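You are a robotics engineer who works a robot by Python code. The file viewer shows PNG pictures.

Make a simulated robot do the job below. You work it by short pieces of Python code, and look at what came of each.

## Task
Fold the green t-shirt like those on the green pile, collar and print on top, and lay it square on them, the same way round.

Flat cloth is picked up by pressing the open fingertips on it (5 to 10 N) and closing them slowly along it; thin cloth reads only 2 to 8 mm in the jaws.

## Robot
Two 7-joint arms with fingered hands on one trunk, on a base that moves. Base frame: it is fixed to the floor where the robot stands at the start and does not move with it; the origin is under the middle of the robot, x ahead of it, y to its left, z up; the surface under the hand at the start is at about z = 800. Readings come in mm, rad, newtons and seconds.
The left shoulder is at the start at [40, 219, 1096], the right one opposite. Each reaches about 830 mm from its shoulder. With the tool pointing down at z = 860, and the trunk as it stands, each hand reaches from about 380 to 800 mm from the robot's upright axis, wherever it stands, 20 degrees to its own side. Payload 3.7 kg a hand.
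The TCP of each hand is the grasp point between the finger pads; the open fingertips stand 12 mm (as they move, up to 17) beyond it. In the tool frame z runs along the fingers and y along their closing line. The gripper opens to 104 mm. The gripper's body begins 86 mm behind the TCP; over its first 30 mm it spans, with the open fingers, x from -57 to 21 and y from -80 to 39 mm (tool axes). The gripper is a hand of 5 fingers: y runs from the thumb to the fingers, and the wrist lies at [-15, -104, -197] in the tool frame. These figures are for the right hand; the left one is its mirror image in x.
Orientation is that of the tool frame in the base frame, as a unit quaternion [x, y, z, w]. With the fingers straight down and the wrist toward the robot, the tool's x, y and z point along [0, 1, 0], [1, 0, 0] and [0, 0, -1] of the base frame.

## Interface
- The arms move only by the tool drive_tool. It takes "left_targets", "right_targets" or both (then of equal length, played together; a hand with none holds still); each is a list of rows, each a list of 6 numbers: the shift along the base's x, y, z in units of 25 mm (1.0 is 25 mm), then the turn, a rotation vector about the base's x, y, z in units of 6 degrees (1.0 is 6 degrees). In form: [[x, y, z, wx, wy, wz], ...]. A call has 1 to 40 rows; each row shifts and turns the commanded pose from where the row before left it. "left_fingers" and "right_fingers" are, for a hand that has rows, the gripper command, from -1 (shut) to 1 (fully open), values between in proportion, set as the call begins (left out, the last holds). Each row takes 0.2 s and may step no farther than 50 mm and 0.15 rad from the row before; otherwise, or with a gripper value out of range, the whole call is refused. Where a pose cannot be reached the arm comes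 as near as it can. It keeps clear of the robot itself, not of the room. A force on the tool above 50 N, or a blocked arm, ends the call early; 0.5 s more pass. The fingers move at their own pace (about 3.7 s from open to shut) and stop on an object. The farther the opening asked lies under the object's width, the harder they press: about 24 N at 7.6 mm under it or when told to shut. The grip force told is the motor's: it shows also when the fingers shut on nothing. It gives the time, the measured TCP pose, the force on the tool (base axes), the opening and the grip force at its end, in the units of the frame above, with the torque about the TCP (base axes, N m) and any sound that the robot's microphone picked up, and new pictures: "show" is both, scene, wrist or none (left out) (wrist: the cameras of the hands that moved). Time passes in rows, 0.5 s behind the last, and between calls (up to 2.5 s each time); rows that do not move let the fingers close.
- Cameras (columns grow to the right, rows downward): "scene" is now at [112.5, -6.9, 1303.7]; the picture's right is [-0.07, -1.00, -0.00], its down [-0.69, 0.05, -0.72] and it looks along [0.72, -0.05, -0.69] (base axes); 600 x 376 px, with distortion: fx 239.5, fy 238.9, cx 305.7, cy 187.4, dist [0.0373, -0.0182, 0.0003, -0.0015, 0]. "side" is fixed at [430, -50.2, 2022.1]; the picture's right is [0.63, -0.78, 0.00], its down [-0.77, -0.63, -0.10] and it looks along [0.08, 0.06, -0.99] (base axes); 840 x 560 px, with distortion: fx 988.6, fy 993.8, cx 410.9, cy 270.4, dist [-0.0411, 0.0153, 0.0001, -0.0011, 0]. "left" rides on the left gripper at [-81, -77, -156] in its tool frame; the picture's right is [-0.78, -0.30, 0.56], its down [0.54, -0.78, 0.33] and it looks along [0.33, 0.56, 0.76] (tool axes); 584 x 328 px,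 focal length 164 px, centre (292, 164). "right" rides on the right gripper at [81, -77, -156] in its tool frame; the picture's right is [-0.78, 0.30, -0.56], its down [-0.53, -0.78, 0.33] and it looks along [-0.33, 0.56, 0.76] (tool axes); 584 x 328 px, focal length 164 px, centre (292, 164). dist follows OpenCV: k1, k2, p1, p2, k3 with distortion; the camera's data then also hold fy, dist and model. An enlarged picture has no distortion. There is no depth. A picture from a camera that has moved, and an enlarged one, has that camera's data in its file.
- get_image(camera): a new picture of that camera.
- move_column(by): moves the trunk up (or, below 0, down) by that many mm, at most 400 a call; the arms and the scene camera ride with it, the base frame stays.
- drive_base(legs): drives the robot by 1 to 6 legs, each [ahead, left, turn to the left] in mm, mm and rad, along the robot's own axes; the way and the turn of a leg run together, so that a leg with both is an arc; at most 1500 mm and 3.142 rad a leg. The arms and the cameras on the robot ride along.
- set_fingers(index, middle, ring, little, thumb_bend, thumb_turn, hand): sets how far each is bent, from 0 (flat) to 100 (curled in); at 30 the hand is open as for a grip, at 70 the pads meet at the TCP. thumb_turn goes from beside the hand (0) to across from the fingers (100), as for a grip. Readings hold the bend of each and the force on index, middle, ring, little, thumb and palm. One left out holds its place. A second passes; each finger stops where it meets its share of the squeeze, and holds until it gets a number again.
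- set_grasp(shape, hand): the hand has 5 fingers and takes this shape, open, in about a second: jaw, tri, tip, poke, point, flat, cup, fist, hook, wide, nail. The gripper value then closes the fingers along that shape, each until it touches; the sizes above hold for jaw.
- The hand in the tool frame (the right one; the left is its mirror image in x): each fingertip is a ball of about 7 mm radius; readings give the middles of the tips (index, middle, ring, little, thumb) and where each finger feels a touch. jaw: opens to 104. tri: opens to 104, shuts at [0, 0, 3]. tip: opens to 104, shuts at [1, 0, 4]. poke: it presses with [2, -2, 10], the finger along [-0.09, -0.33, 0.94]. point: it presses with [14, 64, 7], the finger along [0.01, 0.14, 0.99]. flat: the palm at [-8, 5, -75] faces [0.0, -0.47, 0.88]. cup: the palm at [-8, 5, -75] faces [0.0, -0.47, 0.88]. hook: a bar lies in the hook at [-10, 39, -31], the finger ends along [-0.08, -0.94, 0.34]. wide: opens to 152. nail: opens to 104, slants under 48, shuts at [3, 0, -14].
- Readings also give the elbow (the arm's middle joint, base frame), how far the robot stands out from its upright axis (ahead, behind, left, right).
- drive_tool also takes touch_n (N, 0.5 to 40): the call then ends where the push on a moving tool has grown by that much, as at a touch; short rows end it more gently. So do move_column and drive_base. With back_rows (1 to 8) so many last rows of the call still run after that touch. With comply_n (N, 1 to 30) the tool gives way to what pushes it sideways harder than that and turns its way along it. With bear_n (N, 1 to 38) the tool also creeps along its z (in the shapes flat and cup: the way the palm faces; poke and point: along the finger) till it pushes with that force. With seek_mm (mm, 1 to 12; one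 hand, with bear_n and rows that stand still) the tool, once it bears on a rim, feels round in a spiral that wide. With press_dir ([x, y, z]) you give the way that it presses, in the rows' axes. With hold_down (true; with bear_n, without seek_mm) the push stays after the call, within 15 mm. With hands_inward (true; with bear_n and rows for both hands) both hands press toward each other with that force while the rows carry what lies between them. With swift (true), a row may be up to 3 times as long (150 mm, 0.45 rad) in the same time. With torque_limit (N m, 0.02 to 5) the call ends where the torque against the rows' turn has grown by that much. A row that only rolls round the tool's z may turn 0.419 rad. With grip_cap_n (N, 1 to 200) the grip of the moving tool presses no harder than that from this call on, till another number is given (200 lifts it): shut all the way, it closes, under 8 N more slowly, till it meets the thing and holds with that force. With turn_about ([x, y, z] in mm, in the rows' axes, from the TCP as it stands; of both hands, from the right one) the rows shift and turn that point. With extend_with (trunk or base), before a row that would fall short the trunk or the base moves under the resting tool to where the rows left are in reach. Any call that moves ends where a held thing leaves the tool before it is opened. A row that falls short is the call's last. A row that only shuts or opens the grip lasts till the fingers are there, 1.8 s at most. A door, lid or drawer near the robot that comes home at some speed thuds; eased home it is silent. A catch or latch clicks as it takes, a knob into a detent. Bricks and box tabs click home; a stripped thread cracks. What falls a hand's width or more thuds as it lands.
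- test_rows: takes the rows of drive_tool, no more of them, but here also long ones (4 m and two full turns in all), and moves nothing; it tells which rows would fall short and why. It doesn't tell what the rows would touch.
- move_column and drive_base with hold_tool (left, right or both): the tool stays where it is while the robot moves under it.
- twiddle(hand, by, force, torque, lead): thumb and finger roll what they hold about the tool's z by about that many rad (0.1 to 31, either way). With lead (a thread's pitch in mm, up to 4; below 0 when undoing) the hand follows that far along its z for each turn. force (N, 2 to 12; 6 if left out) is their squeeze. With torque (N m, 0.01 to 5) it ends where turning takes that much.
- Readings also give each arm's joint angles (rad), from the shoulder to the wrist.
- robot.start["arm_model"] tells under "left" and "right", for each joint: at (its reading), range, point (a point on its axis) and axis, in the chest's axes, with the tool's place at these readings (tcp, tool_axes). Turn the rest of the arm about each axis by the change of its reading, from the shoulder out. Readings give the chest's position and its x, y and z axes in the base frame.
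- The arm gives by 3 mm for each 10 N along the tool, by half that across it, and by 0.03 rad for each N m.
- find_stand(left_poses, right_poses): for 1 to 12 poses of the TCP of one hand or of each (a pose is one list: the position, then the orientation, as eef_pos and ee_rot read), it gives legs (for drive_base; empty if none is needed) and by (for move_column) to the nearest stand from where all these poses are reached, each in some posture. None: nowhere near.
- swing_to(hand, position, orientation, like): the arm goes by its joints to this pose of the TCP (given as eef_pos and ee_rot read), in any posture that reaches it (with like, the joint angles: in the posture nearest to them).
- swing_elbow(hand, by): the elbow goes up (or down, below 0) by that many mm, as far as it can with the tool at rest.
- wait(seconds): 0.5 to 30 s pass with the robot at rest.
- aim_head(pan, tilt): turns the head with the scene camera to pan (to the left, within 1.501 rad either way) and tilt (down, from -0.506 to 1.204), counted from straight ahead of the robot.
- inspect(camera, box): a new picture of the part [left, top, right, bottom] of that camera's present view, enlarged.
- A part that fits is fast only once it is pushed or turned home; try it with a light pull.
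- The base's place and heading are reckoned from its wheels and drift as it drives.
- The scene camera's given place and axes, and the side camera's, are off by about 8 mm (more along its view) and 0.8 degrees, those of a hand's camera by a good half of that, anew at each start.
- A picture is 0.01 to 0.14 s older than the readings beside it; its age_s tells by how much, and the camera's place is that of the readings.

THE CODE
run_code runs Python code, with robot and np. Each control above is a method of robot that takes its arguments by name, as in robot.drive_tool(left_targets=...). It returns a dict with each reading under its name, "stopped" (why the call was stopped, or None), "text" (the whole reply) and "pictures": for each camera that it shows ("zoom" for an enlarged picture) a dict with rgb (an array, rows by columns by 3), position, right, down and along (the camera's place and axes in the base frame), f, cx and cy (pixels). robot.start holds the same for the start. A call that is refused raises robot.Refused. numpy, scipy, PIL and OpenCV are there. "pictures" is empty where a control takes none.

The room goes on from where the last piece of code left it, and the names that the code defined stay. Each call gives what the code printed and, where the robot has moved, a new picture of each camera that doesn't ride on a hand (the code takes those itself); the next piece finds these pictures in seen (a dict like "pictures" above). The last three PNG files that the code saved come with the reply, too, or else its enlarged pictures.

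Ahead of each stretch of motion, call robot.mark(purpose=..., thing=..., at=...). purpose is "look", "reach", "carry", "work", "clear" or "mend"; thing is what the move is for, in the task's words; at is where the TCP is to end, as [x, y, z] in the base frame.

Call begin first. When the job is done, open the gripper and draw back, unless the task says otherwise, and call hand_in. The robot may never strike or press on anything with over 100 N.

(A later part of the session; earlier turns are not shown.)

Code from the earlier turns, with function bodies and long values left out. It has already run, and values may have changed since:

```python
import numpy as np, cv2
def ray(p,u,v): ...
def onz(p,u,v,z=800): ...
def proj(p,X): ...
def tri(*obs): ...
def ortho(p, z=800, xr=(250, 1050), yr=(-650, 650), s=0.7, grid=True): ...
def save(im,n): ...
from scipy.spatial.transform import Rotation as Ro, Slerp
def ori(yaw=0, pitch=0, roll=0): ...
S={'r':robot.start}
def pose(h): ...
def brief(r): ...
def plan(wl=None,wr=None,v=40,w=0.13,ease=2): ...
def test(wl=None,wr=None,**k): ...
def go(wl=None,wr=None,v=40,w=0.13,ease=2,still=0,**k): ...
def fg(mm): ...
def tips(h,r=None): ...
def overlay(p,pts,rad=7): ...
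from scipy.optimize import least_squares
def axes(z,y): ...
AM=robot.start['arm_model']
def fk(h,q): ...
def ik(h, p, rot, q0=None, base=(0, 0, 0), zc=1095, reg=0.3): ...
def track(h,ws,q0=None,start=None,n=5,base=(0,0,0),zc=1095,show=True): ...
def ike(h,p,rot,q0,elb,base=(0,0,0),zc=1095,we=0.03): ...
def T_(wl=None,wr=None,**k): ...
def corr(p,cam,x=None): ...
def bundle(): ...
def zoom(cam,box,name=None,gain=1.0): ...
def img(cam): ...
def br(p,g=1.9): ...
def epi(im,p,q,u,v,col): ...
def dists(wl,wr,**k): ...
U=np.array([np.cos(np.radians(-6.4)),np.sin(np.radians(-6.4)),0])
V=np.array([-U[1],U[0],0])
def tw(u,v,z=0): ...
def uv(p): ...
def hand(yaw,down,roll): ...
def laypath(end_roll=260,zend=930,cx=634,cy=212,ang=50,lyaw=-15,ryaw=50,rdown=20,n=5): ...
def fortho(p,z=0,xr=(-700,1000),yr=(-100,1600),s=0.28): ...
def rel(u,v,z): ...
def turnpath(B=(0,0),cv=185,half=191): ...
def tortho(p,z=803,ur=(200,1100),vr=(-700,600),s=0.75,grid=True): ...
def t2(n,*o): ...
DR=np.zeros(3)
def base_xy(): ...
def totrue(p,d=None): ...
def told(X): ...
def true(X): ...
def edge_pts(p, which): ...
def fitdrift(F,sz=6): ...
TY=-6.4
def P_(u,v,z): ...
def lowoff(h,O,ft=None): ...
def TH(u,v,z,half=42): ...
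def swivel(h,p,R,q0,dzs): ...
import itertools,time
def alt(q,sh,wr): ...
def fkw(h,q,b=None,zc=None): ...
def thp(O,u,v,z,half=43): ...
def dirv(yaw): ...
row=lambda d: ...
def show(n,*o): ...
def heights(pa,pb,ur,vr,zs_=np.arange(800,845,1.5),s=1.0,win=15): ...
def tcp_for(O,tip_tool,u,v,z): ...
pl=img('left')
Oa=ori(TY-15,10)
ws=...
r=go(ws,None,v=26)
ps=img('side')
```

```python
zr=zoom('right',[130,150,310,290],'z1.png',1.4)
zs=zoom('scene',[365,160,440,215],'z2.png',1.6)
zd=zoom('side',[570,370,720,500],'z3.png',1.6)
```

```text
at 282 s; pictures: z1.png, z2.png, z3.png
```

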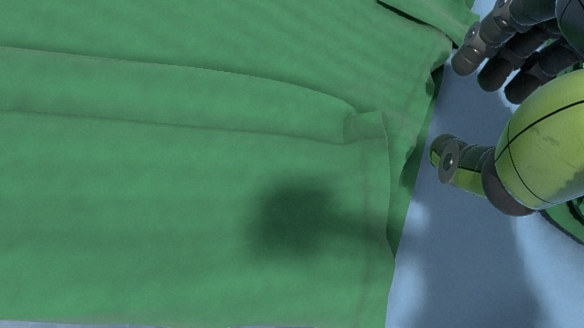

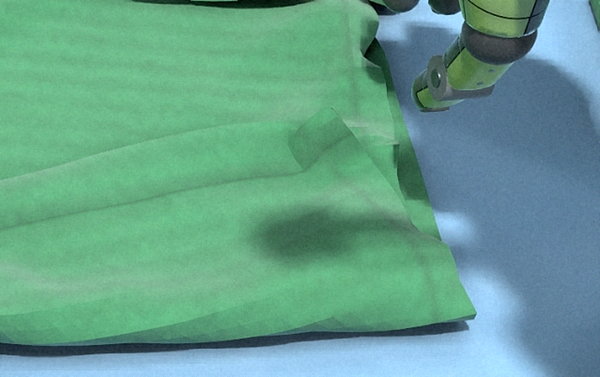

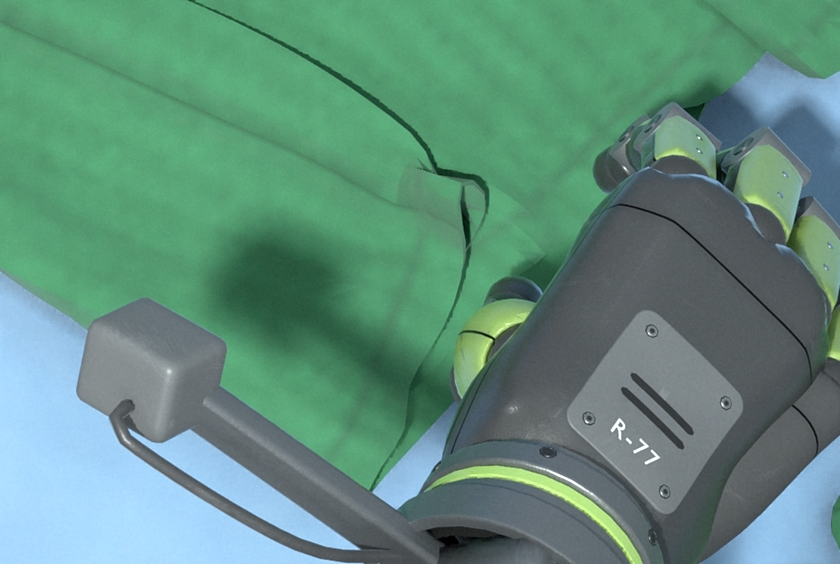

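```python
Tr,Ts=totrue(zr),totrue(zs)
show('tab top',(Tr,381,111),(Ts,331,106))
show('tab top s',(Ts,331,106),(zd,461,185))
show('tab near',(Tr,386,140),(Ts,353,135))
show('tab near s',(Ts,353,135),(zd,465,245))
show('tab base far',(Tr,356,112),(Ts,306,123))
show('tab base near',(Tr,346,144),(Ts,304,171))
show('hem mid',(Tr,387,238),(Ts,416,232))
show('fold corner',(Ts,476,317),(zd,372,488))
H,C=heights(Tr,Ts,(500,660),(-290,-130),np.arange(798,840,1.0))
for u_ in range(650,500,-15): print(u_,' '.join('%4d'%H[660-u_,-130-v_] if C[660-u_,-130-v_]>0.55 else '   .' for v_ in range(-140,-290,-12)))
print('   ',' '.join('%4d'%v_ for v_ in range(-140,-290,-12)))
print(S['r']['right_fingertips'],S['r']['right_joint angles'])
```

```text
tab top [ 608.1 -234.1  827.6] [0.6 0.6]
tab top s [ 600.7 -230.8  834.6] [0.6 0.6]
tab near [ 597.3 -243.3  823.2] [0.5 0.5]
tab near s [ 591.2 -241.9  828.9] [1.7 1.7]
tab base far [ 602.7 -224.   822.8] [1.6 1.6]
tab base near [ 593.2 -229.2  804.7] [0.4 0.4]
hem mid [ 556.  -263.8  815.4] [1.8 1.8]
fold corner [ 526.1 -279.5  804.1] [2.2 2.2]
650    .    .    .  799  799  800  800  799  799  804  805  801    .
635    .    .    .  802  802  802  801  800  803  805  805  798    .
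620    .  802  804  828  826  828  828    .  826  809  807  802    .
605  805  806  809  810  813  816  816    .    .  811  810  799  798
590  807  809  810  811  810  808  807  807  811  811  809  799  798
575  809  810  809  809  808  808  807  807  815  815    .    .  798
560  808  808  807  809  808  809  809  811  820  819    .    .    .
545  809  808  807  808  809  811  814  820  821  821    .    .  798
530    .    .    .  829    .  816  821  821  821  807  807    .    .
515    .    .    .    .    .  809  811    .    .  807  807    .    .
    -140 -152 -164 -176 -188 -200 -212 -224 -236 -248 -260 -272 -284
[[6.2, 21.4, 3.9], [-10.9, 22.2, 3.1], [-28.0, 22.0, 0.5], [-43.1, 25.1, -12.6], [0.7, -23.3, 2.9]] [1.792, 1.009, -2.011, 1.815, 0.81, -0.885, 1.278]
at 282 s; pictures: none, as the robot has not moved
```

```python
Ot=ori(TY+78,3)
ws=[(P_(602,-242,858),ori(TY+60,5)),(P_(598,-237,843),Ot),(P_(598,-237,823),Ot)]
t=T_(None,ws+[(P_(590,-262,865),Ot),(P_(600,-272,826),Ot)])
robot.mark(purpose='mend',thing='near hem corner of the green t-shirt, drawn out of place',at=ws[-1][0].tolist())
if 'every row' in t['text']:
    r=go(None,ws,v=15,w=0.14,ease=1)
    zr=zoom('right',[225,150,345,240],'z1.png',1.5)
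    zs=zoom('scene',[375,155,450,205],'z2.png',1.6)
```

```text
16 16 every row is in reach
t 285.4 stopped: None
  left [678.6, 126.8, 849.9] F [-0.3, 0.6, 0.0] gap 0.0 grip 23.7 ff [0.0, 0.0, 0.0, 0.0, 0.0, 0.0]
  right [560.2, -311.8, 822.9] F [-0.4, 0.5, 0.0] gap 31.5 grip 0.0 ff [0.0, 0.1, 0.0, 0.1, 0.0, 0.1]
   right joints allow a turn about the tool's z of: [0.698, -0.698] | stops so far: 1
at 286 s; pictures: scene, side, z1.png, z2.png
```

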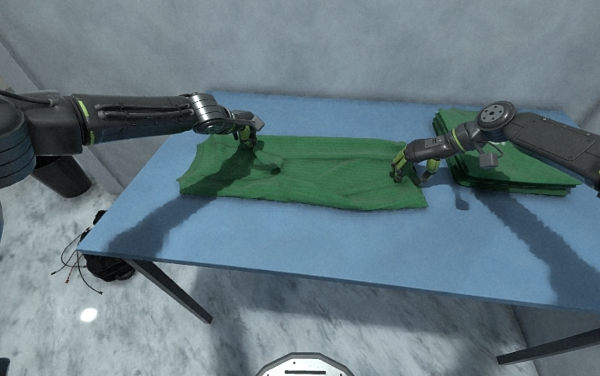

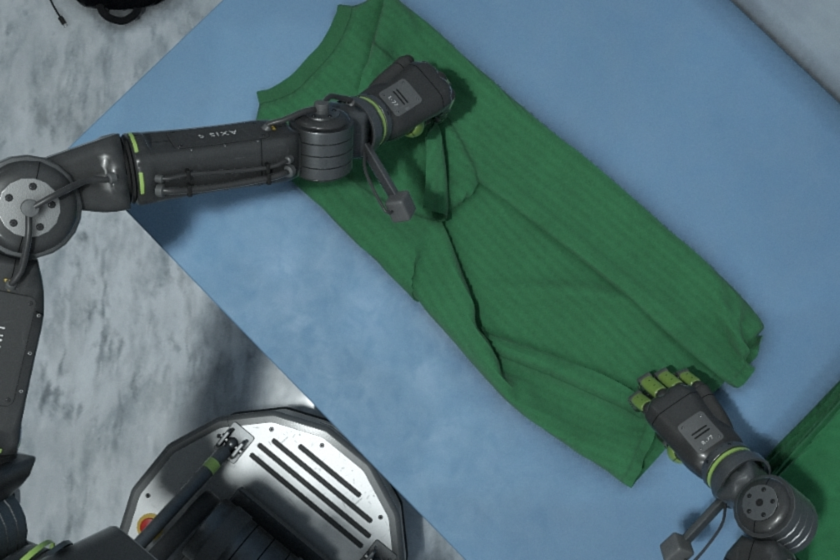

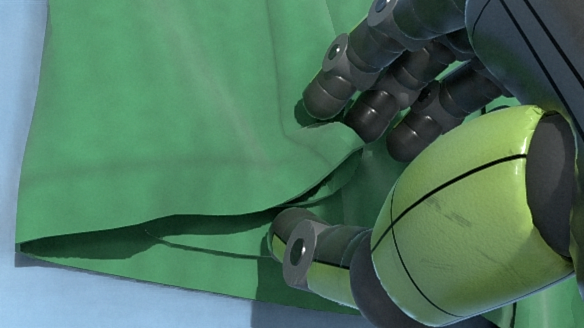

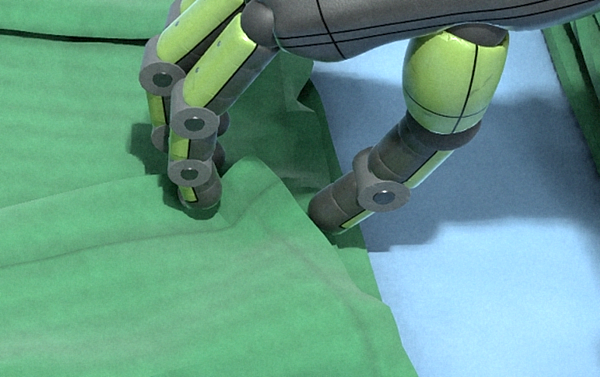

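```python
r=brief(robot.drive_tool(right_targets=[[0]*6]*7,right_fingers=-1))
print(r['right_fingertips'])
Ol=ori(TY-5,10)
r=go([(P_(655,218,872),Ol),(P_(650,222,892),Ol)],[(P_(592,-246,850),Ot),(P_(584,-264,860),Ot)],v=12,ease=1)
print(r['right_fingertips'])
zr=zoom('right',[150,100,390,280],'z1.png',1.5)
zs=zoom('scene',[200,115,450,220],'z2.png',1.6)
ps=img('side'); save(tortho(ps,808,(400,850),(-400,480),1.3),'ortho.png')
```

```text
t 288.9 stopped: None
  left [678.7, 126.9, 849.8] F [-0.2, 0.5, 0.0] gap 0.0 grip 23.7 ff [0.0, 0.1, 0.1, 0.1, 0.0, 0.0]
  right [560.2, -312.1, 823.1] F [-0.3, 0.5, 0.1] gap 0.0 grip 24.0 ff [0.1, 0.0, 0.0, 0.1, 0.0, 0.1]
   right joints allow a turn about the tool's z of: [0.698, -0.698] | stops so far: 1
[[8.0, 4.3, 3.8], [-9.9, 2.5, 5.0], [-27.2, -1.1, 0.2], [-41.6, 3.2, -11.8], [0.3, -2.1, 2.2]]
t 290.5 stopped: None
  left [668.6, 137.0, 892.0] F [-0.2, 0.2, -0.4] gap 0.0 grip 24.4 ff [0.0, 0.0, 0.1, 0.1, 0.0, 0.0]
  right [543.0, -337.1, 860.0] F [-0.1, 0.7, 0.1] gap 0.0 grip 23.8 ff [0.0, 0.0, 0.1, 0.0, 0.1, 0.0]
   left joints allow a turn about the tool's z of: [0.175, -1.745] | right joints allow a turn about the tool's z of: [4.014, -1.047] | stops so far: 1
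[[8.0, 4.3, 3.8], [-9.9, 3.6, 5.3], [-27.2, -1.1, 0.2], [-41.6, 3.2, -11.8], [0.3, -2.1, 2.2]]
at 291 s; pictures: scene, side, z1.png, z2.png, ortho.png
```

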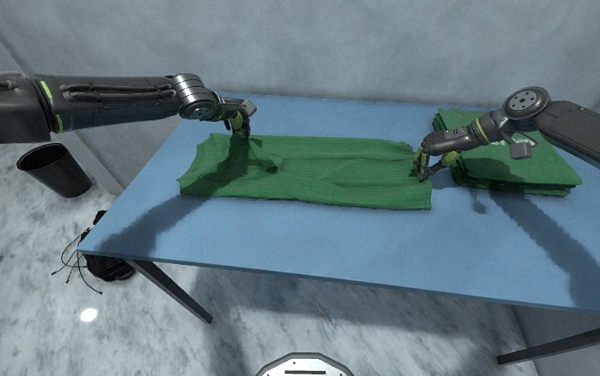

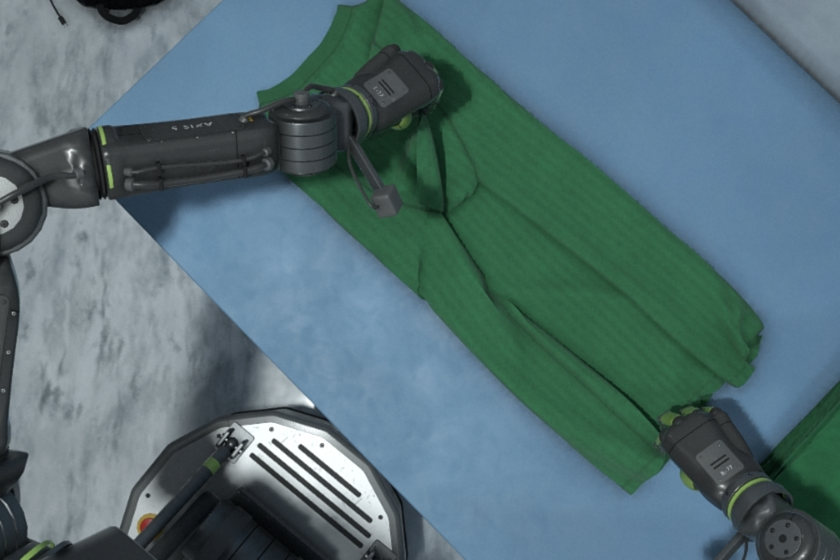

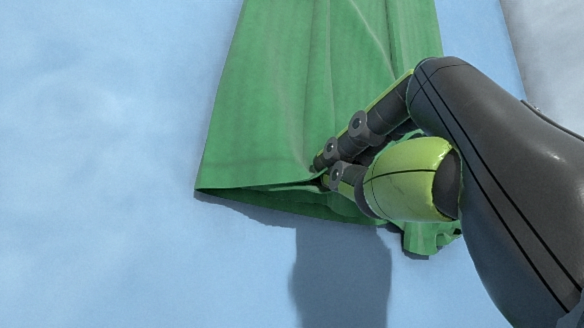

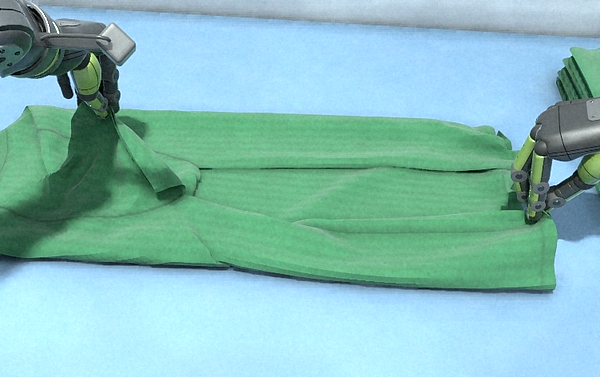

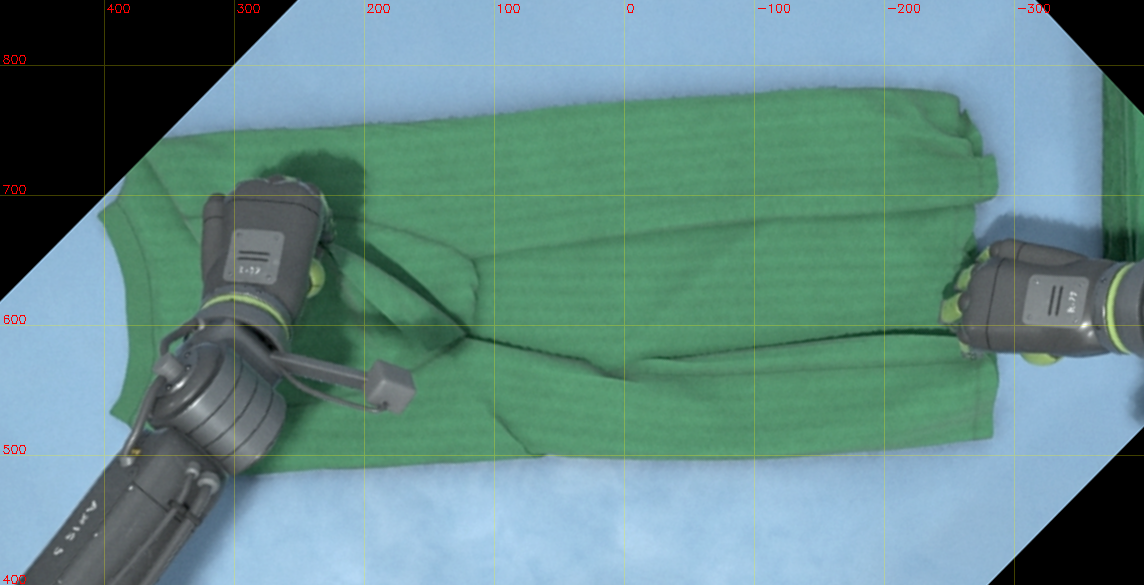

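```python
robot.mark(purpose='work',thing='green t-shirt: lay the near flap down',at=P_(670,222,836).tolist())
wl=[(P_(660,222,880),ori(TY+25,8)),(P_(671,222,838),ori(TY+35,8))]
wr=[(P_(592,-275,852),Ot),(P_(600,-277,828),Ot)]
t=T_(wl,wr)
r=go(wl,wr,v=12,ease=1)
zs=zoom('scene',[215,125,335,205],'z1.png',1.6)
zr=zoom('right',[150,100,390,280],'z2.png',1.5)
ps=img('side'); save(tortho(ps,808,(400,850),(-400,480),1.3),'ortho.png')
```

```text
8 8 every row is in reach
t 293.7 stopped: None
  left [688.1, 135.0, 838.3] F [-0.1, 0.3, -0.2] gap 0.0 grip 24.2 ff [0.0, 0.1, 0.1, 0.1, 0.0, 0.1]
  right [558.1, -352.9, 827.9] F [-0.5, 0.7, 0.0] gap 0.0 grip 24.1 ff [0.0, 0.0, 0.0, 0.1, 0.0, 0.1]
   left joints allow a turn about the tool's z of: [0.873, -0.698] | right joints allow a turn about the tool's z of: [0.698, -0.524] | stops so far: 1
at 295 s; pictures: scene, side, z1.png, z2.png, ortho.png
```

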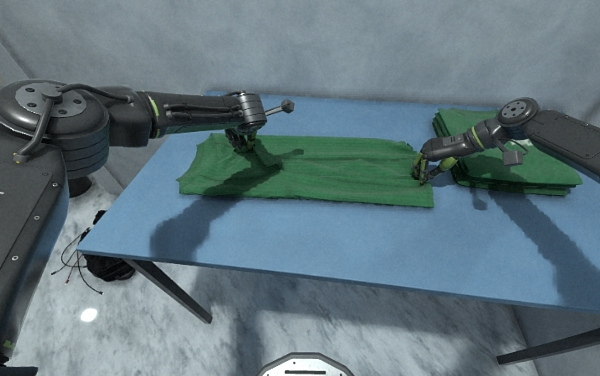

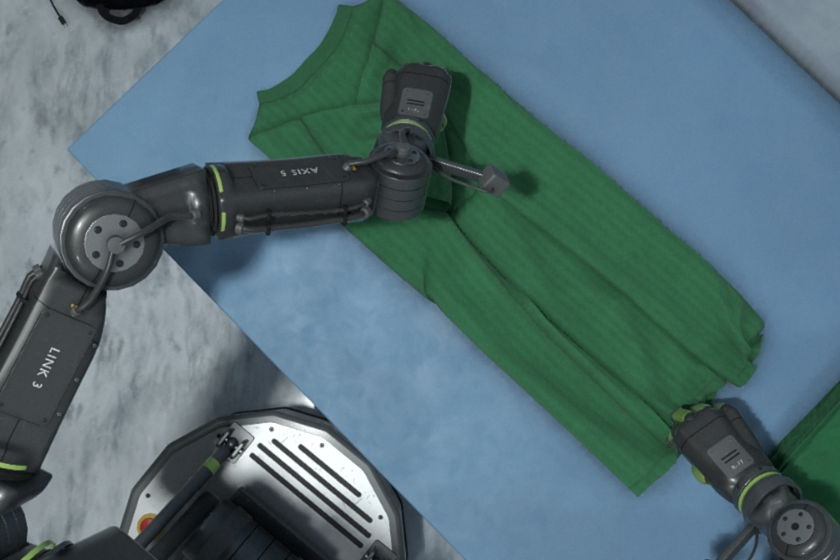

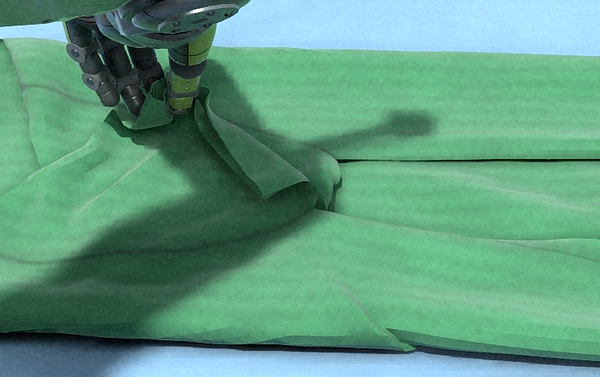

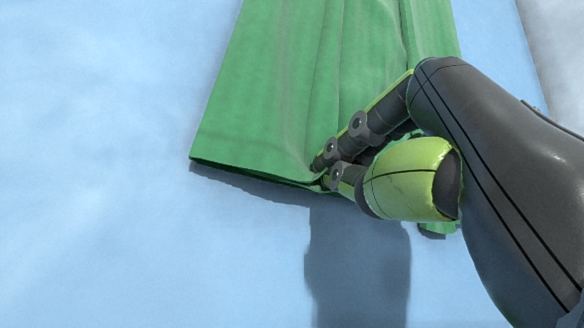

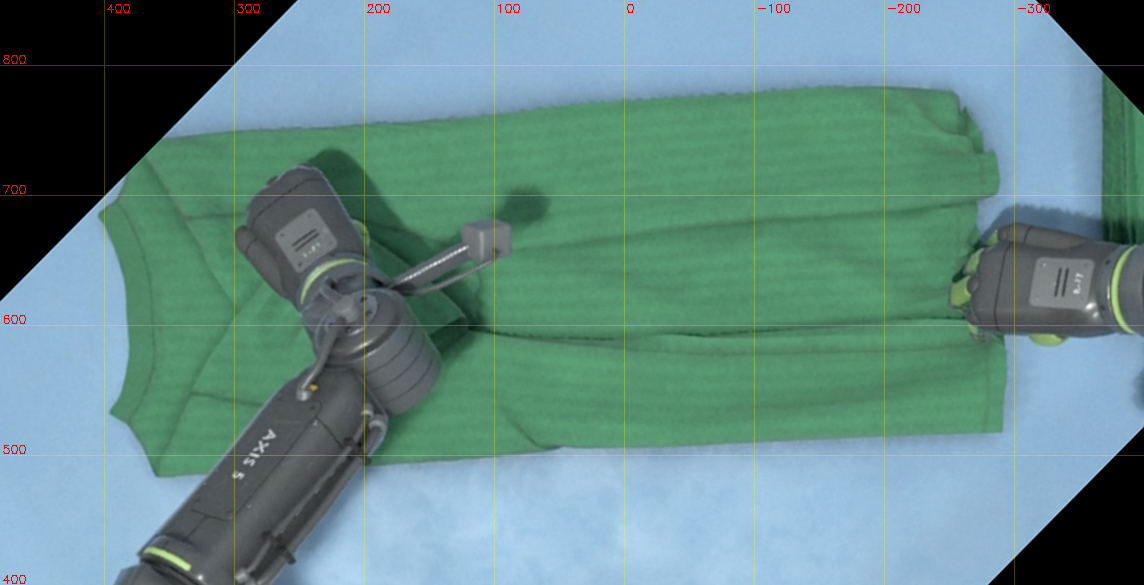

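```python
robot.mark(purpose='clear',thing='green t-shirt, both sides folded',at=P_(690,222,865).tolist())
r=go([(P_(672,222,831),ori(TY+5,8))],[(P_(600,-275,824),Ot)],v=8,w=0.14,ease=0)
rowsL=[row(2.6*U)]*5+[row(4*U)]*3+[row(4*U+[0,0,3]),row(3*U+[0,0,10]),row([0,0,14]),row([0,0,8])]
rowsR=[row(-2.6*V)]*5+[row(-3*V+[0,0,1])]*3+[row(-3*V+[0,0,4]),row(-2*V+[0,0,10]),row([0,0,12]),row([0,0,6])]
r=brief(robot.drive_tool(left_targets=rowsL,right_targets=rowsR,left_fingers=fg(30),right_fingers=fg(30)))
zs=zoom('scene',[215,125,305,190],'z1.png',1.7)
zl=zoom('left',[270,150,450,280],'z2.png',1.6)
ps=img('side'); save(tortho(ps,808,(400,850),(-400,480),1.3),'ortho.png')
```

```text
t 296.1 stopped: None
  left [689.4, 134.3, 831.1] F [-0.3, 0.0, 0.1] gap 0.0 grip 23.8 ff [0.1, 0.0, 0.0, 0.0, 0.0, 0.0]
  right [557.7, -349.9, 824.1] F [-0.6, 0.3, 0.0] gap 0.0 grip 23.8 ff [0.0, 0.0, 0.1, 0.1, 0.0, 0.0]
   left joints allow a turn about the tool's z of: [0.175, -1.222] | right joints allow a turn about the tool's z of: [0.698, -0.698] | stops so far: 1
t 299.6 stopped: None
  left [722.0, 130.6, 865.8] F [-0.2, 0.3, -0.1] gap 30.6 grip 0.0 ff [0.1, 0.0, 0.0, 0.1, 0.0, 0.0]
  right [554.6, -376.6, 859.2] F [-0.2, 0.5, -0.5] gap 29.9 grip 0.1 ff [0.0, 0.0, 0.1, 0.0, 0.0, 0.0]
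   left joints allow a turn about the tool's z of: [0.349, -1.047] | right joints allow a turn about the tool's z of: [3.84, -0.524] | stops so far: 1
at 300 s; pictures: scene, side, z1.png, z2.png, ortho.png
```

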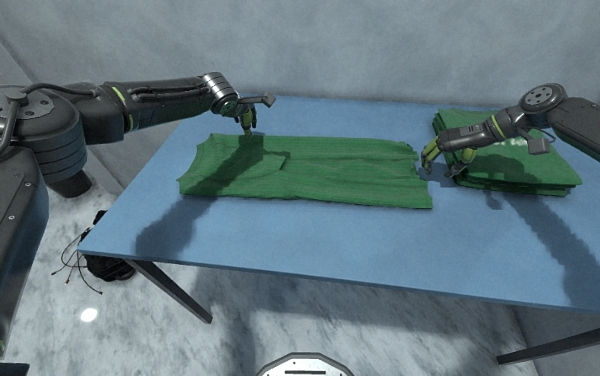

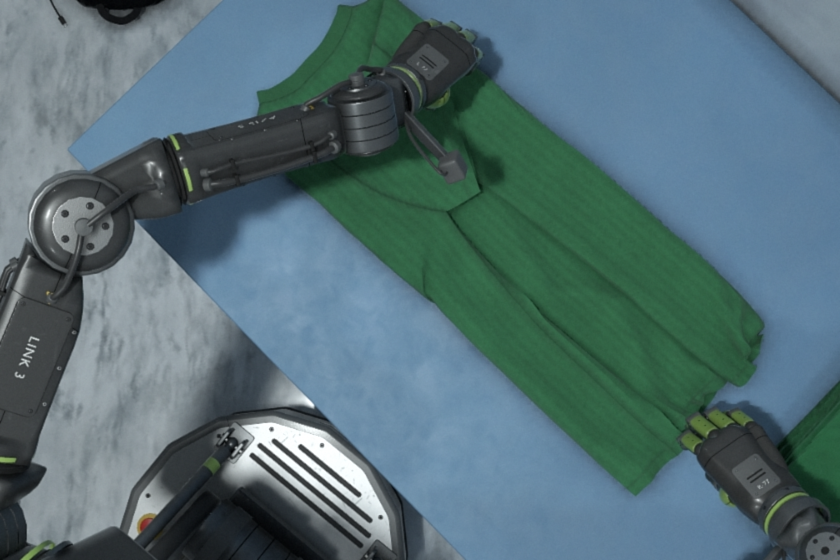

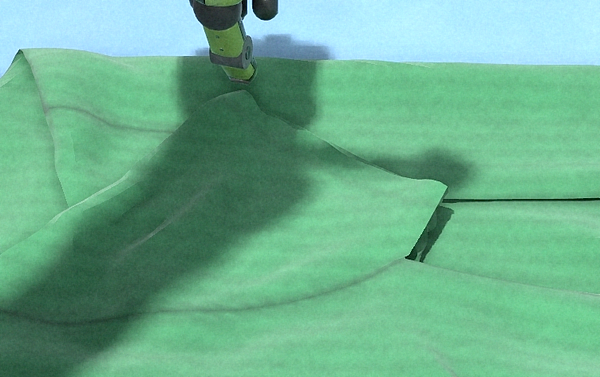

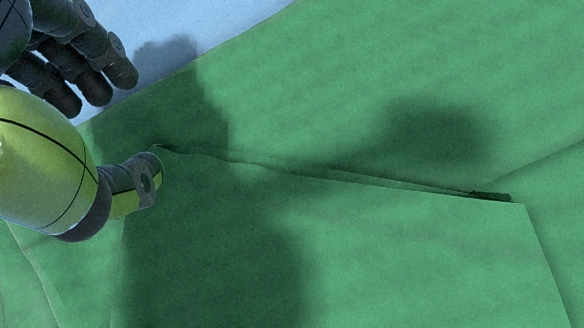

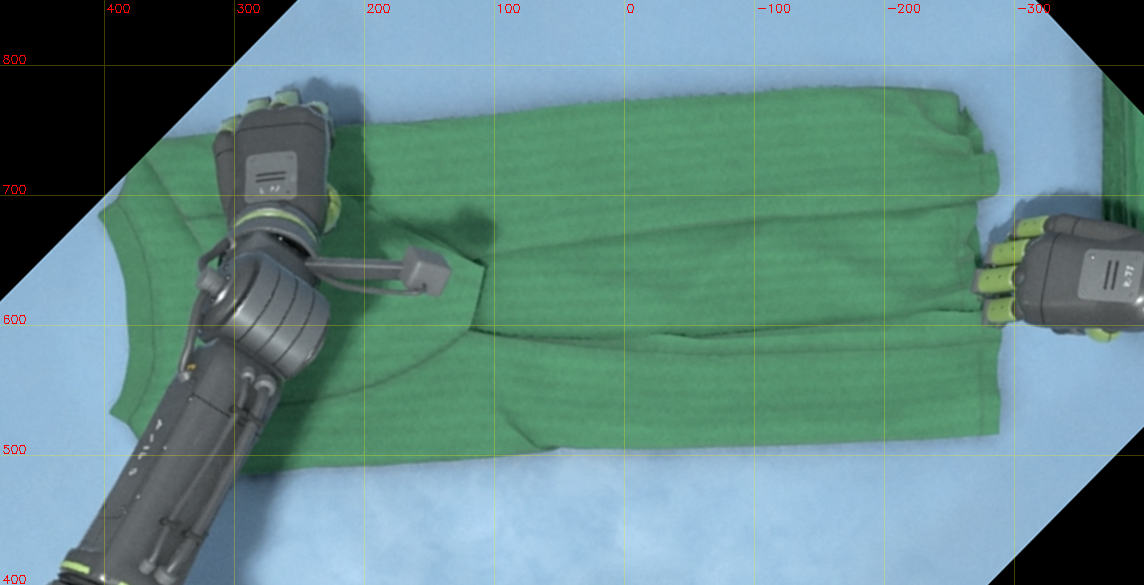

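```python
print(S['r']['left_joint angles'],S['r']['right_joint angles'],S['r']['chest position'],S['r']['robot x, y, heading'])
def bw(ub,vb,psi):
    w=tw(ub,vb,0);return (w[0],w[1],TY+psi)
def seq(h,ws,b,zc=1094,q=None,show=True):
    q=np.array(q if q is not None else S['r'][h+'_joint angles']);prev=None;out=[]
    for (u_,v_,z_,O) in ws:
        p=tw(u_,v_,z_);worst=0
        if prev is None: q,worst,pts=ik(h,p,O,q,b,zc)
        else:
            sl=Slerp([0,1],Ro.concatenate([prev[1],O]))
            for a in np.linspace(0,1,6)[1:]:
                q,e,pts=ik(h,prev[0]+a*(p-prev[0]),sl(a),q,b,zc);worst=max(worst,e)
        prev=(p,O);out.append(worst)
        if show: print('  ',h[0],(u_,v_,z_),q,'e %.0f'%worst,'elb',uv(pts[3]).round())
    return q,out
b=bw(130,-92,-20)
OLh=ori(TY-87,0,8);print('wrist lean',uv(OLh.apply([15,-104,-197])+[0,0,0]).round())
OLh=ori(TY-87,0,-8);print('wrist lean',uv(OLh.apply([15,-104,-197])+[0,0,0]).round())
ORh=ori(TY+93,5)
for rl in (8,):
    OLh=ori(TY-87,0,rl)
    seq('left',[(800,-200,866,ori(TY-30,8)),(750,-258,816,OLh),(750,-250,1100,OLh),(735,-80,1050,OLh),(718,75,830,OLh),(715,75,818,ori(TY-115,5,8)),(715,40,1200,ori(TY-115,20,8))],b)
seq('right',[(600,-302,859,ori(TY+78,3)),(548,-275,816,ORh),(548,-265,1100,ORh),(535,-90,1050,ORh),(518,65,830,ORh),(515,65,870,ori(TY+20,5)),(515,60,818,ori(TY-55,5)),(515,30,1200,ori(TY-55,20))],b);
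```

```text
[1.7, 0.365, -2.056, 0.981, 1.319, -0.667, 0.89] [1.553, 0.911, -1.702, 1.007, 2.316, -1.215, -1.333] [-3.3, -33.2, 1095.1] [-7.9, -29.2, -0.009]
wrist lean [-18. 103. 197.]
wrist lean [ 37. 106. 193.]
   l (800, -200, 866) [ 1.76  0.46 -2.06  1.31  1.15 -0.66  1.03] e 0 elb [ 555.  119. 1140.]
   l (750, -258, 816) [ 1.47  0.33 -1.68  0.96  1.88 -0.8  -0.72] e 0 elb [ 556.   75. 1063.]
   l (750, -250, 1100) [ 1.92  0.23 -1.56  0.7   2.03 -1.3  -0.7 ] e 0 elb [ 535.   49. 1203.]
   l (735, -80, 1050) [ 1.88  0.81 -1.57  1.32  2.01 -1.25 -0.69] e 0 elb [ 523.  228. 1166.]
   l (718, 75, 830) [ 1.48  1.23 -1.67  1.52  2.07 -0.92 -1.15] e 0 elb [ 457.  334. 1081.]
   l (715, 75, 818) [ 1.38  1.07 -1.58  1.17  2.32 -1.31 -1.79] e 0 elb [ 489.  297. 1063.]
   l (715, 40, 1200) [ 2.15  0.7  -1.88  0.52  2.81 -1.96 -1.48] e 3 elb [ 509.  207. 1228.]
   r (600, -302, 859) [ 1.57  0.47 -1.73  1.28  2.24 -1.04 -1.12] e 0 elb [ 322. -528. 1093.]
   r (548, -275, 816) [ 1.47  0.49 -1.72  1.39  2.25 -1.08 -1.32] e 0 elb [ 317. -532. 1064.]
   r (548, -265, 1100) [ 1.94  0.41 -1.54  1.23  2.48 -1.49 -1.04] e 0 elb [ 316. -507. 1203.]
   r (535, -90, 1050) [ 1.92  0.12 -1.59  1.37  2.41 -1.12 -0.8 ] e 0 elb [ 364. -430. 1204.]
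   r (518, 65, 830) [ 1.59 -0.3  -1.87  1.23  2.19 -0.68 -0.76] e 0 elb [ 408. -306. 1095.]
   r (515, 65, 870) [ 1.37 -0.35 -1.57  1.63  0.69 -1.42  1.3 ] e 3 elb [ 402. -288. 1038.]
   r (515, 60, 818) [ 1.15 -0.35 -1.57  1.57  0.64 -1.9   2.3 ] e 97 elb [ 385. -281.  978.]
   r (515, 30, 1200) [ 2.69 -0.35 -1.57  1.28  1.82 -1.74  2.03] e 102 elb [ 252. -233. 1357.]
at 300 s; pictures: none, as the robot has not moved
```

```python
zp=zoom('scene',[420,95,590,200],'z1.png',1.6)
save(cv2.resize(br(zp,1.6),None,fx=1.6,fy=1.6,interpolation=cv2.INTER_CUBIC),'z1.png')
zc_=zoom('scene',[165,120,255,205],'z2.png',1.6)
zd=zoom('side',[230,0,430,170],'z3.png',1.6)
```

```text
at 300 s; pictures: z1.png, z2.png, z3.png
```

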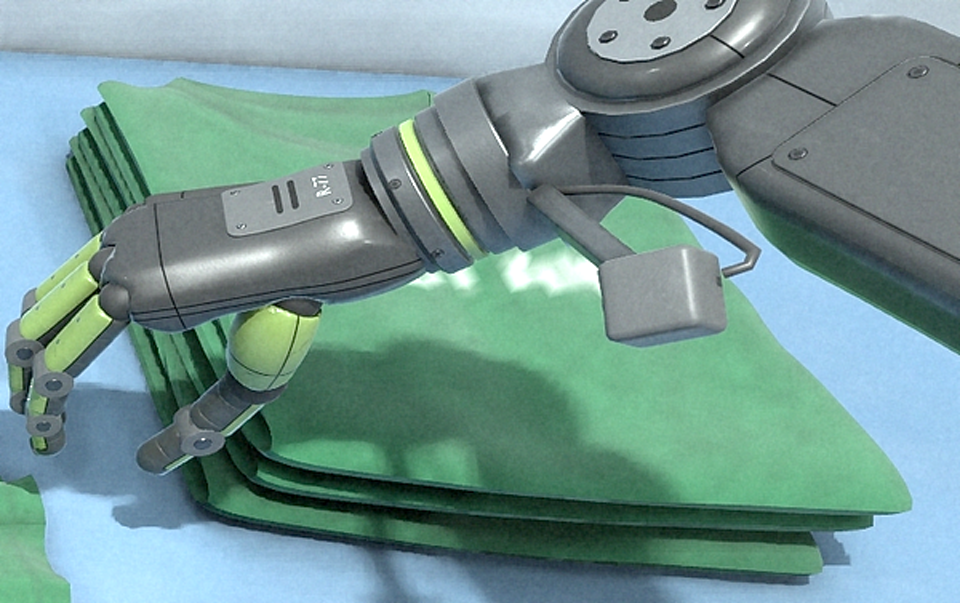

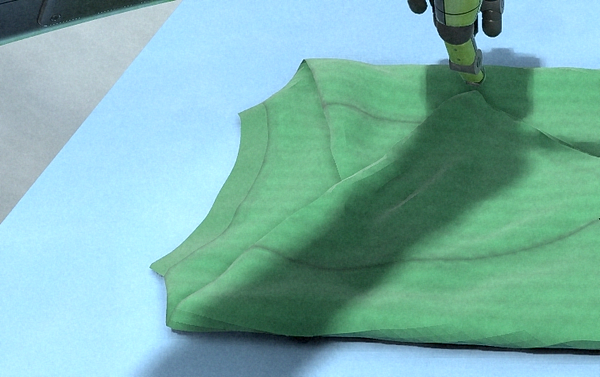

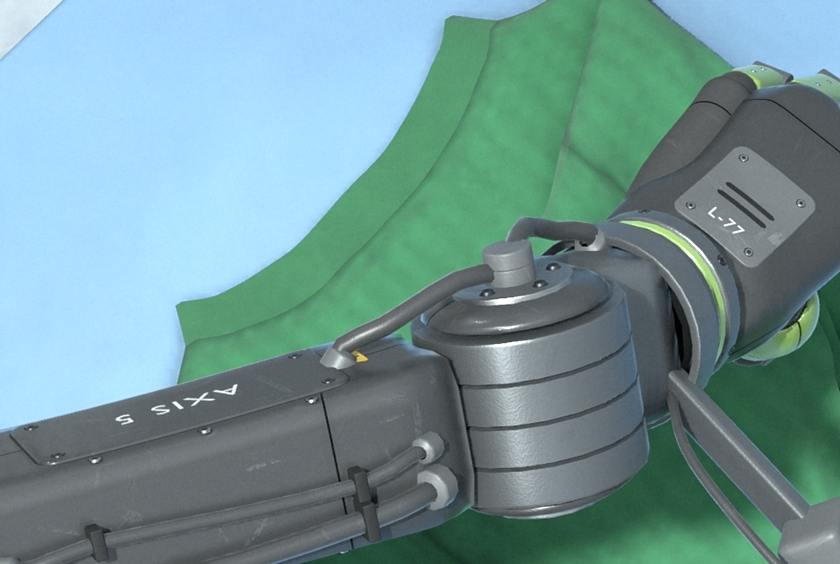

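```python
PILE_A=totrue(zp)
def best_ik(h,p,O,b,zc,seeds):
    lo,hi=np.array(AM[h]['range']).T;pc=None;out=None
    Rb=Ro.from_euler('z',b[2],degrees=True);pc=Rb.inv().apply(np.array(p,float)-[b[0],b[1],zc]);Rc=(Rb.inv()*O).as_matrix()
    for s0 in seeds:
        def f(q):
            P,R,_=fk(h,q);m=np.minimum(q-lo,hi-q)
            return np.r_[P-pc,200*Ro.from_matrix(R@Rc.T).as_rotvec(),3*np.maximum(0,0.7-m)]
        s=least_squares(f,np.clip(s0,lo+.02,hi-.02),bounds=(lo,hi),max_nfev=40);e=np.linalg.norm(f(s.x)[:6]);m=np.minimum(s.x-lo,hi-s.x).min()
        sc=m-e*0.1
        if out is None or sc>out[0]: out=(sc,s.x,e)
    return out
sR=[np.array([1.5,0.3,-1.6,1.5,0.7,-1.5,2.0])];sL=[np.array([1.4,0.8,-1.6,1.3,2.2,-1.2,-1.5])]
t0=time.time()
vc=90
for psi in (-10,-20,-30):
  for ub in (110,150):
    line=[]
    for dv in (0,80,160,240):
        b=bw(ub,vc+dv,psi)
        a=best_ik('right',tw(535,vc,818),ori(TY-55,6),b,1094,sR)
        c=best_ik('left',tw(720,vc+8,818),ori(TY-115,6,8),b,1094,sL)
        line.append('%d: R%.2f L%.2f'%(dv,a[0],c[0]))
    print(psi,ub,' | '.join(line))
print(time.time()-t0)
```

```text
-10 110 0: R0.11 L0.62 | 80: R0.30 L0.32 | 160: R0.33 L-1.40 | 240: R0.35 L-3.80
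-10 150 0: R0.10 L0.70 | 80: R0.28 L0.70 | 160: R0.29 L0.41 | 240: R0.28 L-1.46
-20 110 0: R-0.01 L0.70 | 80: R0.19 L0.70 | 160: R0.36 L0.55 | 240: R0.43 L-1.18
-20 150 0: R-0.01 L0.70 | 80: R0.19 L0.70 | 160: R0.32 L0.71 | 240: R0.38 L0.48
-30 110 0: R-2.64 L0.70 | 80: R0.02 L0.70 | 160: R0.25 L0.70 | 240: R0.46 L0.60
-30 150 0: R-1.99 L0.70 | 80: R0.05 L0.70 | 160: R0.28 L0.74 | 240: R0.43 L0.75
1.3642621040344238
at 300 s; pictures: none, as the robot has not moved
```

```python
def base_now():
    x,y,h=S['r']['robot x, y, heading'];p=uv(np.array([x+DR[0],y+DR[1],0.]));return p[0],p[1],np.degrees(h)+DR[2]-TY
def leg_to(ub,vb,psi):
    u0,v0,p0=base_now();th=np.radians(psi-p0);a=-np.radians(p0)-th/2
    d=np.array([[np.cos(a),-np.sin(a)],[np.sin(a),np.cos(a)]])@np.array([ub-u0,vb-v0])/np.sinc(th/2/np.pi)
    return [float(d[0]),float(d[1]),float(th)]
print(base_now(),leg_to(138,-170,-15))
robot.mark(purpose='reach',thing='hem of the green t-shirt',at=P_(750,-258,816).tolist())
r=brief(robot.drive_base(legs=[leg_to(138,-170,-15)],hold_tool='right'))
print(base_now(),r['left_joint angles'],r['right_joint angles'])
ps=img('side');pc=img('scene')
save(cv2.resize(br(pc,1.3),None,fx=1.8,fy=1.8,interpolation=cv2.INTER_CUBIC),'scene.png')
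save(np.vstack([tortho(ps,808,(400,950),(-700,480),0.9),tortho(totrue(pc),808,(400,950),(-700,480),0.9)]),'ortho.png')
```

```text
(np.float64(-0.4495609746368951), np.float64(-25.086037225437106), np.float64(6.459565720459227)) [149.72920428811148, -134.99030957838684, -0.3745400778701226]
t 304.5 stopped: None
  left [850.4, -312.2, 865.5] F [0.2, 0.4, 0.0] gap 30.6 grip 0.0 ff [0.0, 0.1, 0.0, 0.1, 0.0, 0.0]
  right [553.4, -379.6, 859.3] F [0.0, 0.3, 0.0] gap 29.9 grip 0.0 ff [0.1, 0.0, 0.1, 0.0, 0.1, 0.0]
   stops so far: 1
(np.float64(137.64820477244578), np.float64(-176.1337684088742), np.float64(-15.312830494512054)) [1.712, 0.361, -2.075, 0.986, 1.332, -0.66, 0.895] [1.627, 0.494, -1.789, 1.525, 2.145, -0.845, -0.848]
at 305 s; pictures: scene, side, scene.png, ortho.png
```

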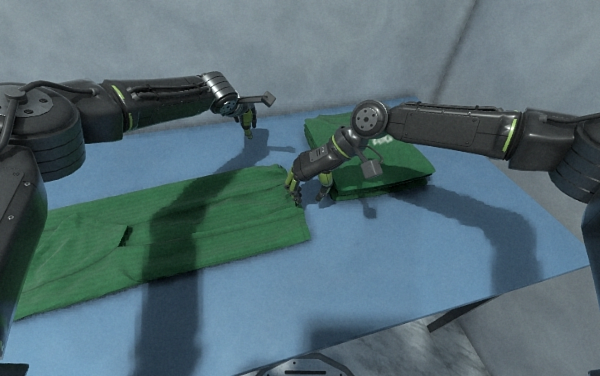

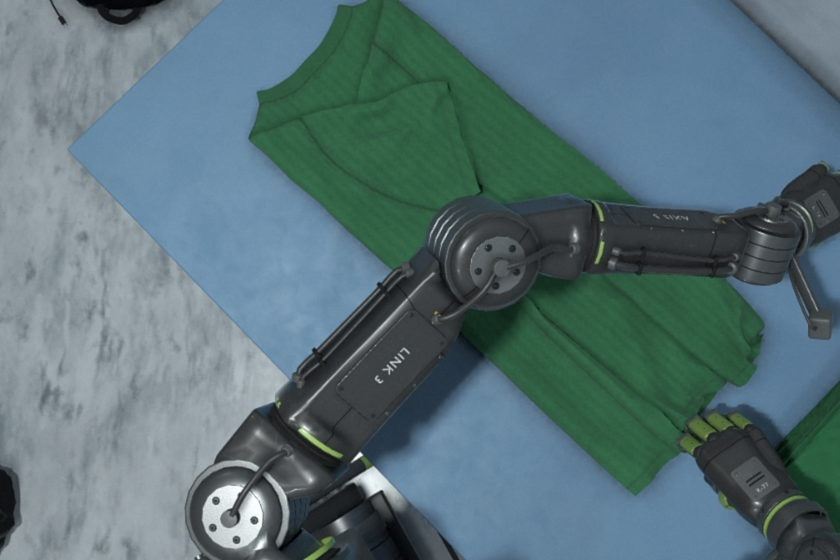

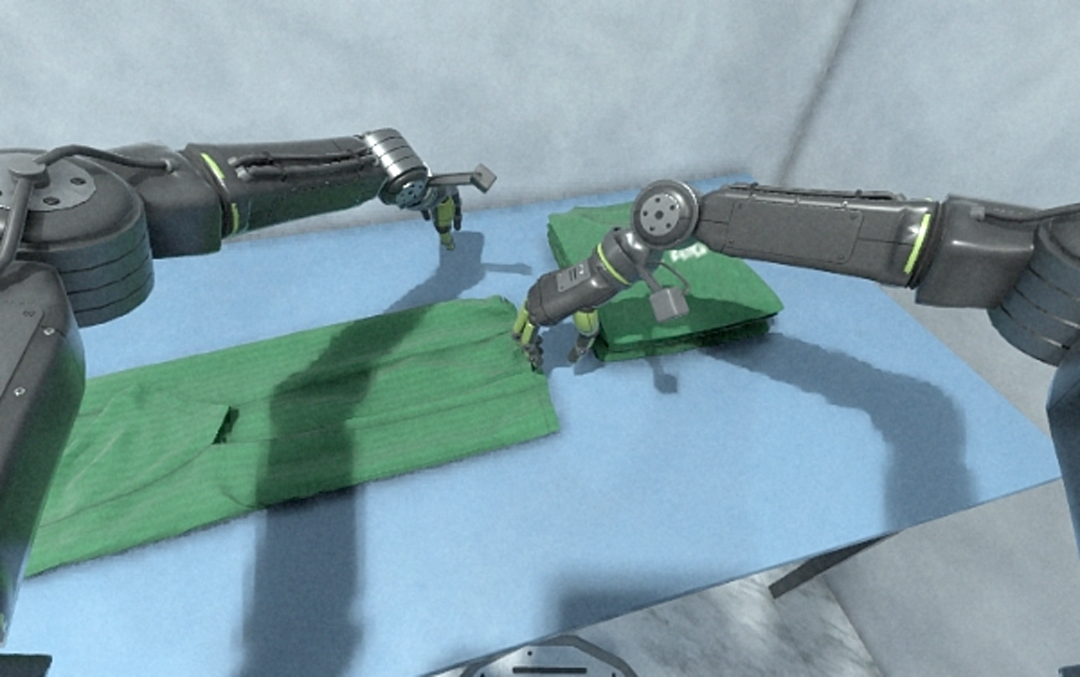

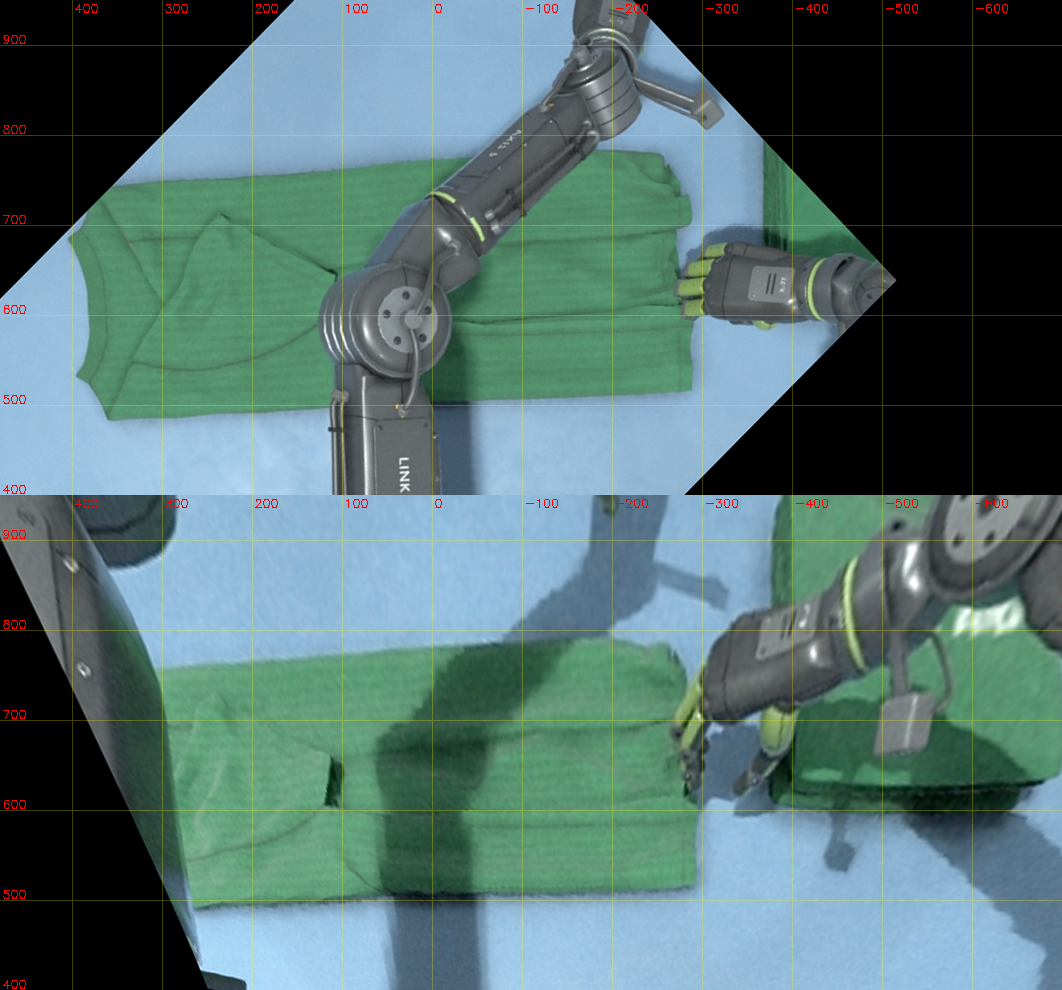

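```python
za=zoom('scene',[255,160,335,250],'z1.png',1.6)
zb=zoom('scene',[95,205,175,295],'z2.png',1.6)
zc_=zoom('side',[600,280,820,510],'z3.png',1.6)
```

```text
at 305 s; pictures: z1.png, z2.png, z3.png
```

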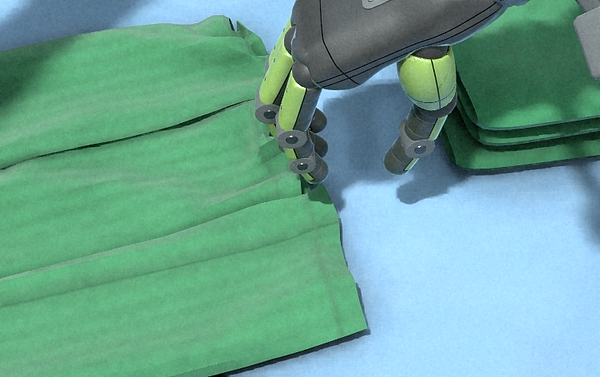

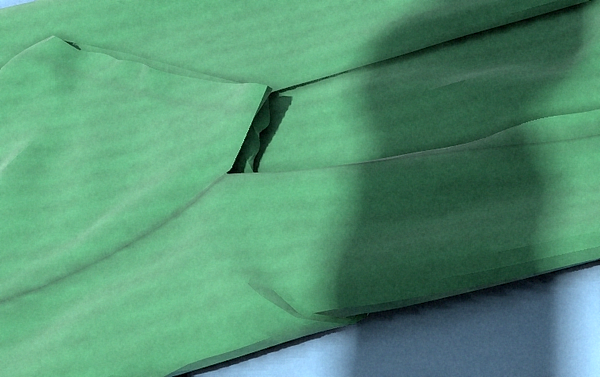

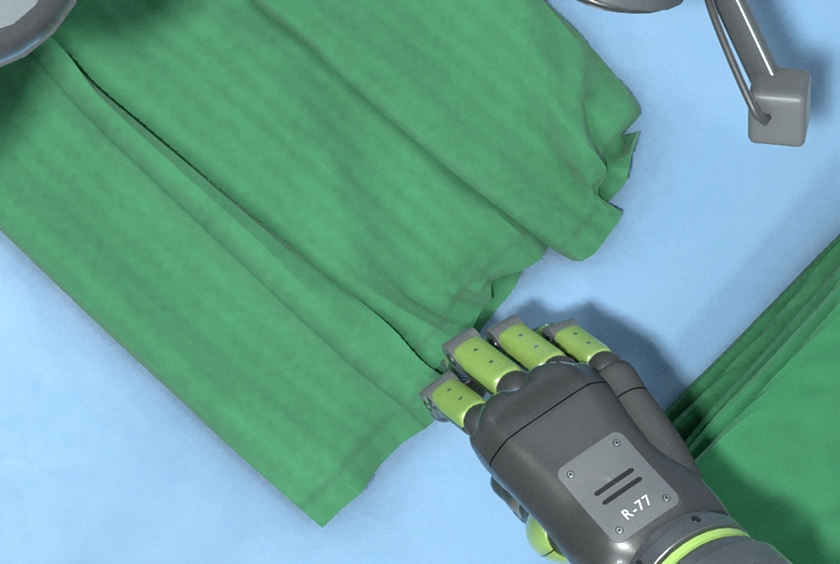

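```python
print(fitdrift([((zc_,323,526),(za,367,329),806),((ps,446,83),(zb,53,36),820),((zc_,640,132),(za,238,21),815)]))
OLh=ori(TY-87,-2,7);ORh=ori(TY+93,6)
wl=[(P_(810,-235,868),ori(TY-55,2,4)),(P_(746,-262,846),OLh)]
wr=[(P_(570,-292,852),ori(TY+86,5)),(P_(552,-280,838),ORh)]
t=T_(wl,wr)
if 'every row' in t['text']:
    r=go(wl,wr,v=30,w=0.14,left_fingers=fg(36),right_fingers=fg(30))
    zl=zoom('left',[240,120,390,240],'z1.png',1.5)
    zr=zoom('right',[205,140,355,250],'z2.png',1.5)
    zs=zoom('scene',[245,150,325,200],'z3.png',1.6)
    print([uv(true(x)).round() for x in tips('left')]);print([uv(true(x)).round() for x in tips('right')])
```

```text
drift [3.35 5.53 1.1 ] rms 0.3496656736695138
[array([ 517.29, -289.22,  804.52]), array([707.81, 232.71, 822.69]), array([ 767.97, -262.62,  814.56])]
12 12 every row is in reach
t 307.9 stopped: None
  left [704.9, -361.0, 846.7] F [0.1, -0.1, -0.3] gap 36.1 grip 0.0 ff [0.1, 0.0, 0.0, 0.0, 0.1, 0.1]
  right [510.2, -353.9, 837.2] F [-0.1, 0.3, -0.1] gap 29.9 grip 0.0 ff [0.0, 0.0, 0.0, 0.0, 0.0, 0.0]
   left joints allow a turn about the tool's z of: [0.698, -0.349] | right joints allow a turn about the tool's z of: [0.524, -2.269] | stops so far: 1
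[array([ 741., -288.,  842.]), array([ 759., -286.,  843.]), array([ 775., -287.,  849.]), array([ 789., -288.,  864.]), array([ 743., -237.,  845.])]
[array([ 544., -258.,  835.]), array([ 561., -258.,  835.]), array([ 576., -258.,  839.]), array([ 593., -255.,  852.]), array([ 553., -303.,  833.])]
at 308 s; pictures: scene, side, z1.png, z2.png, z3.png
```

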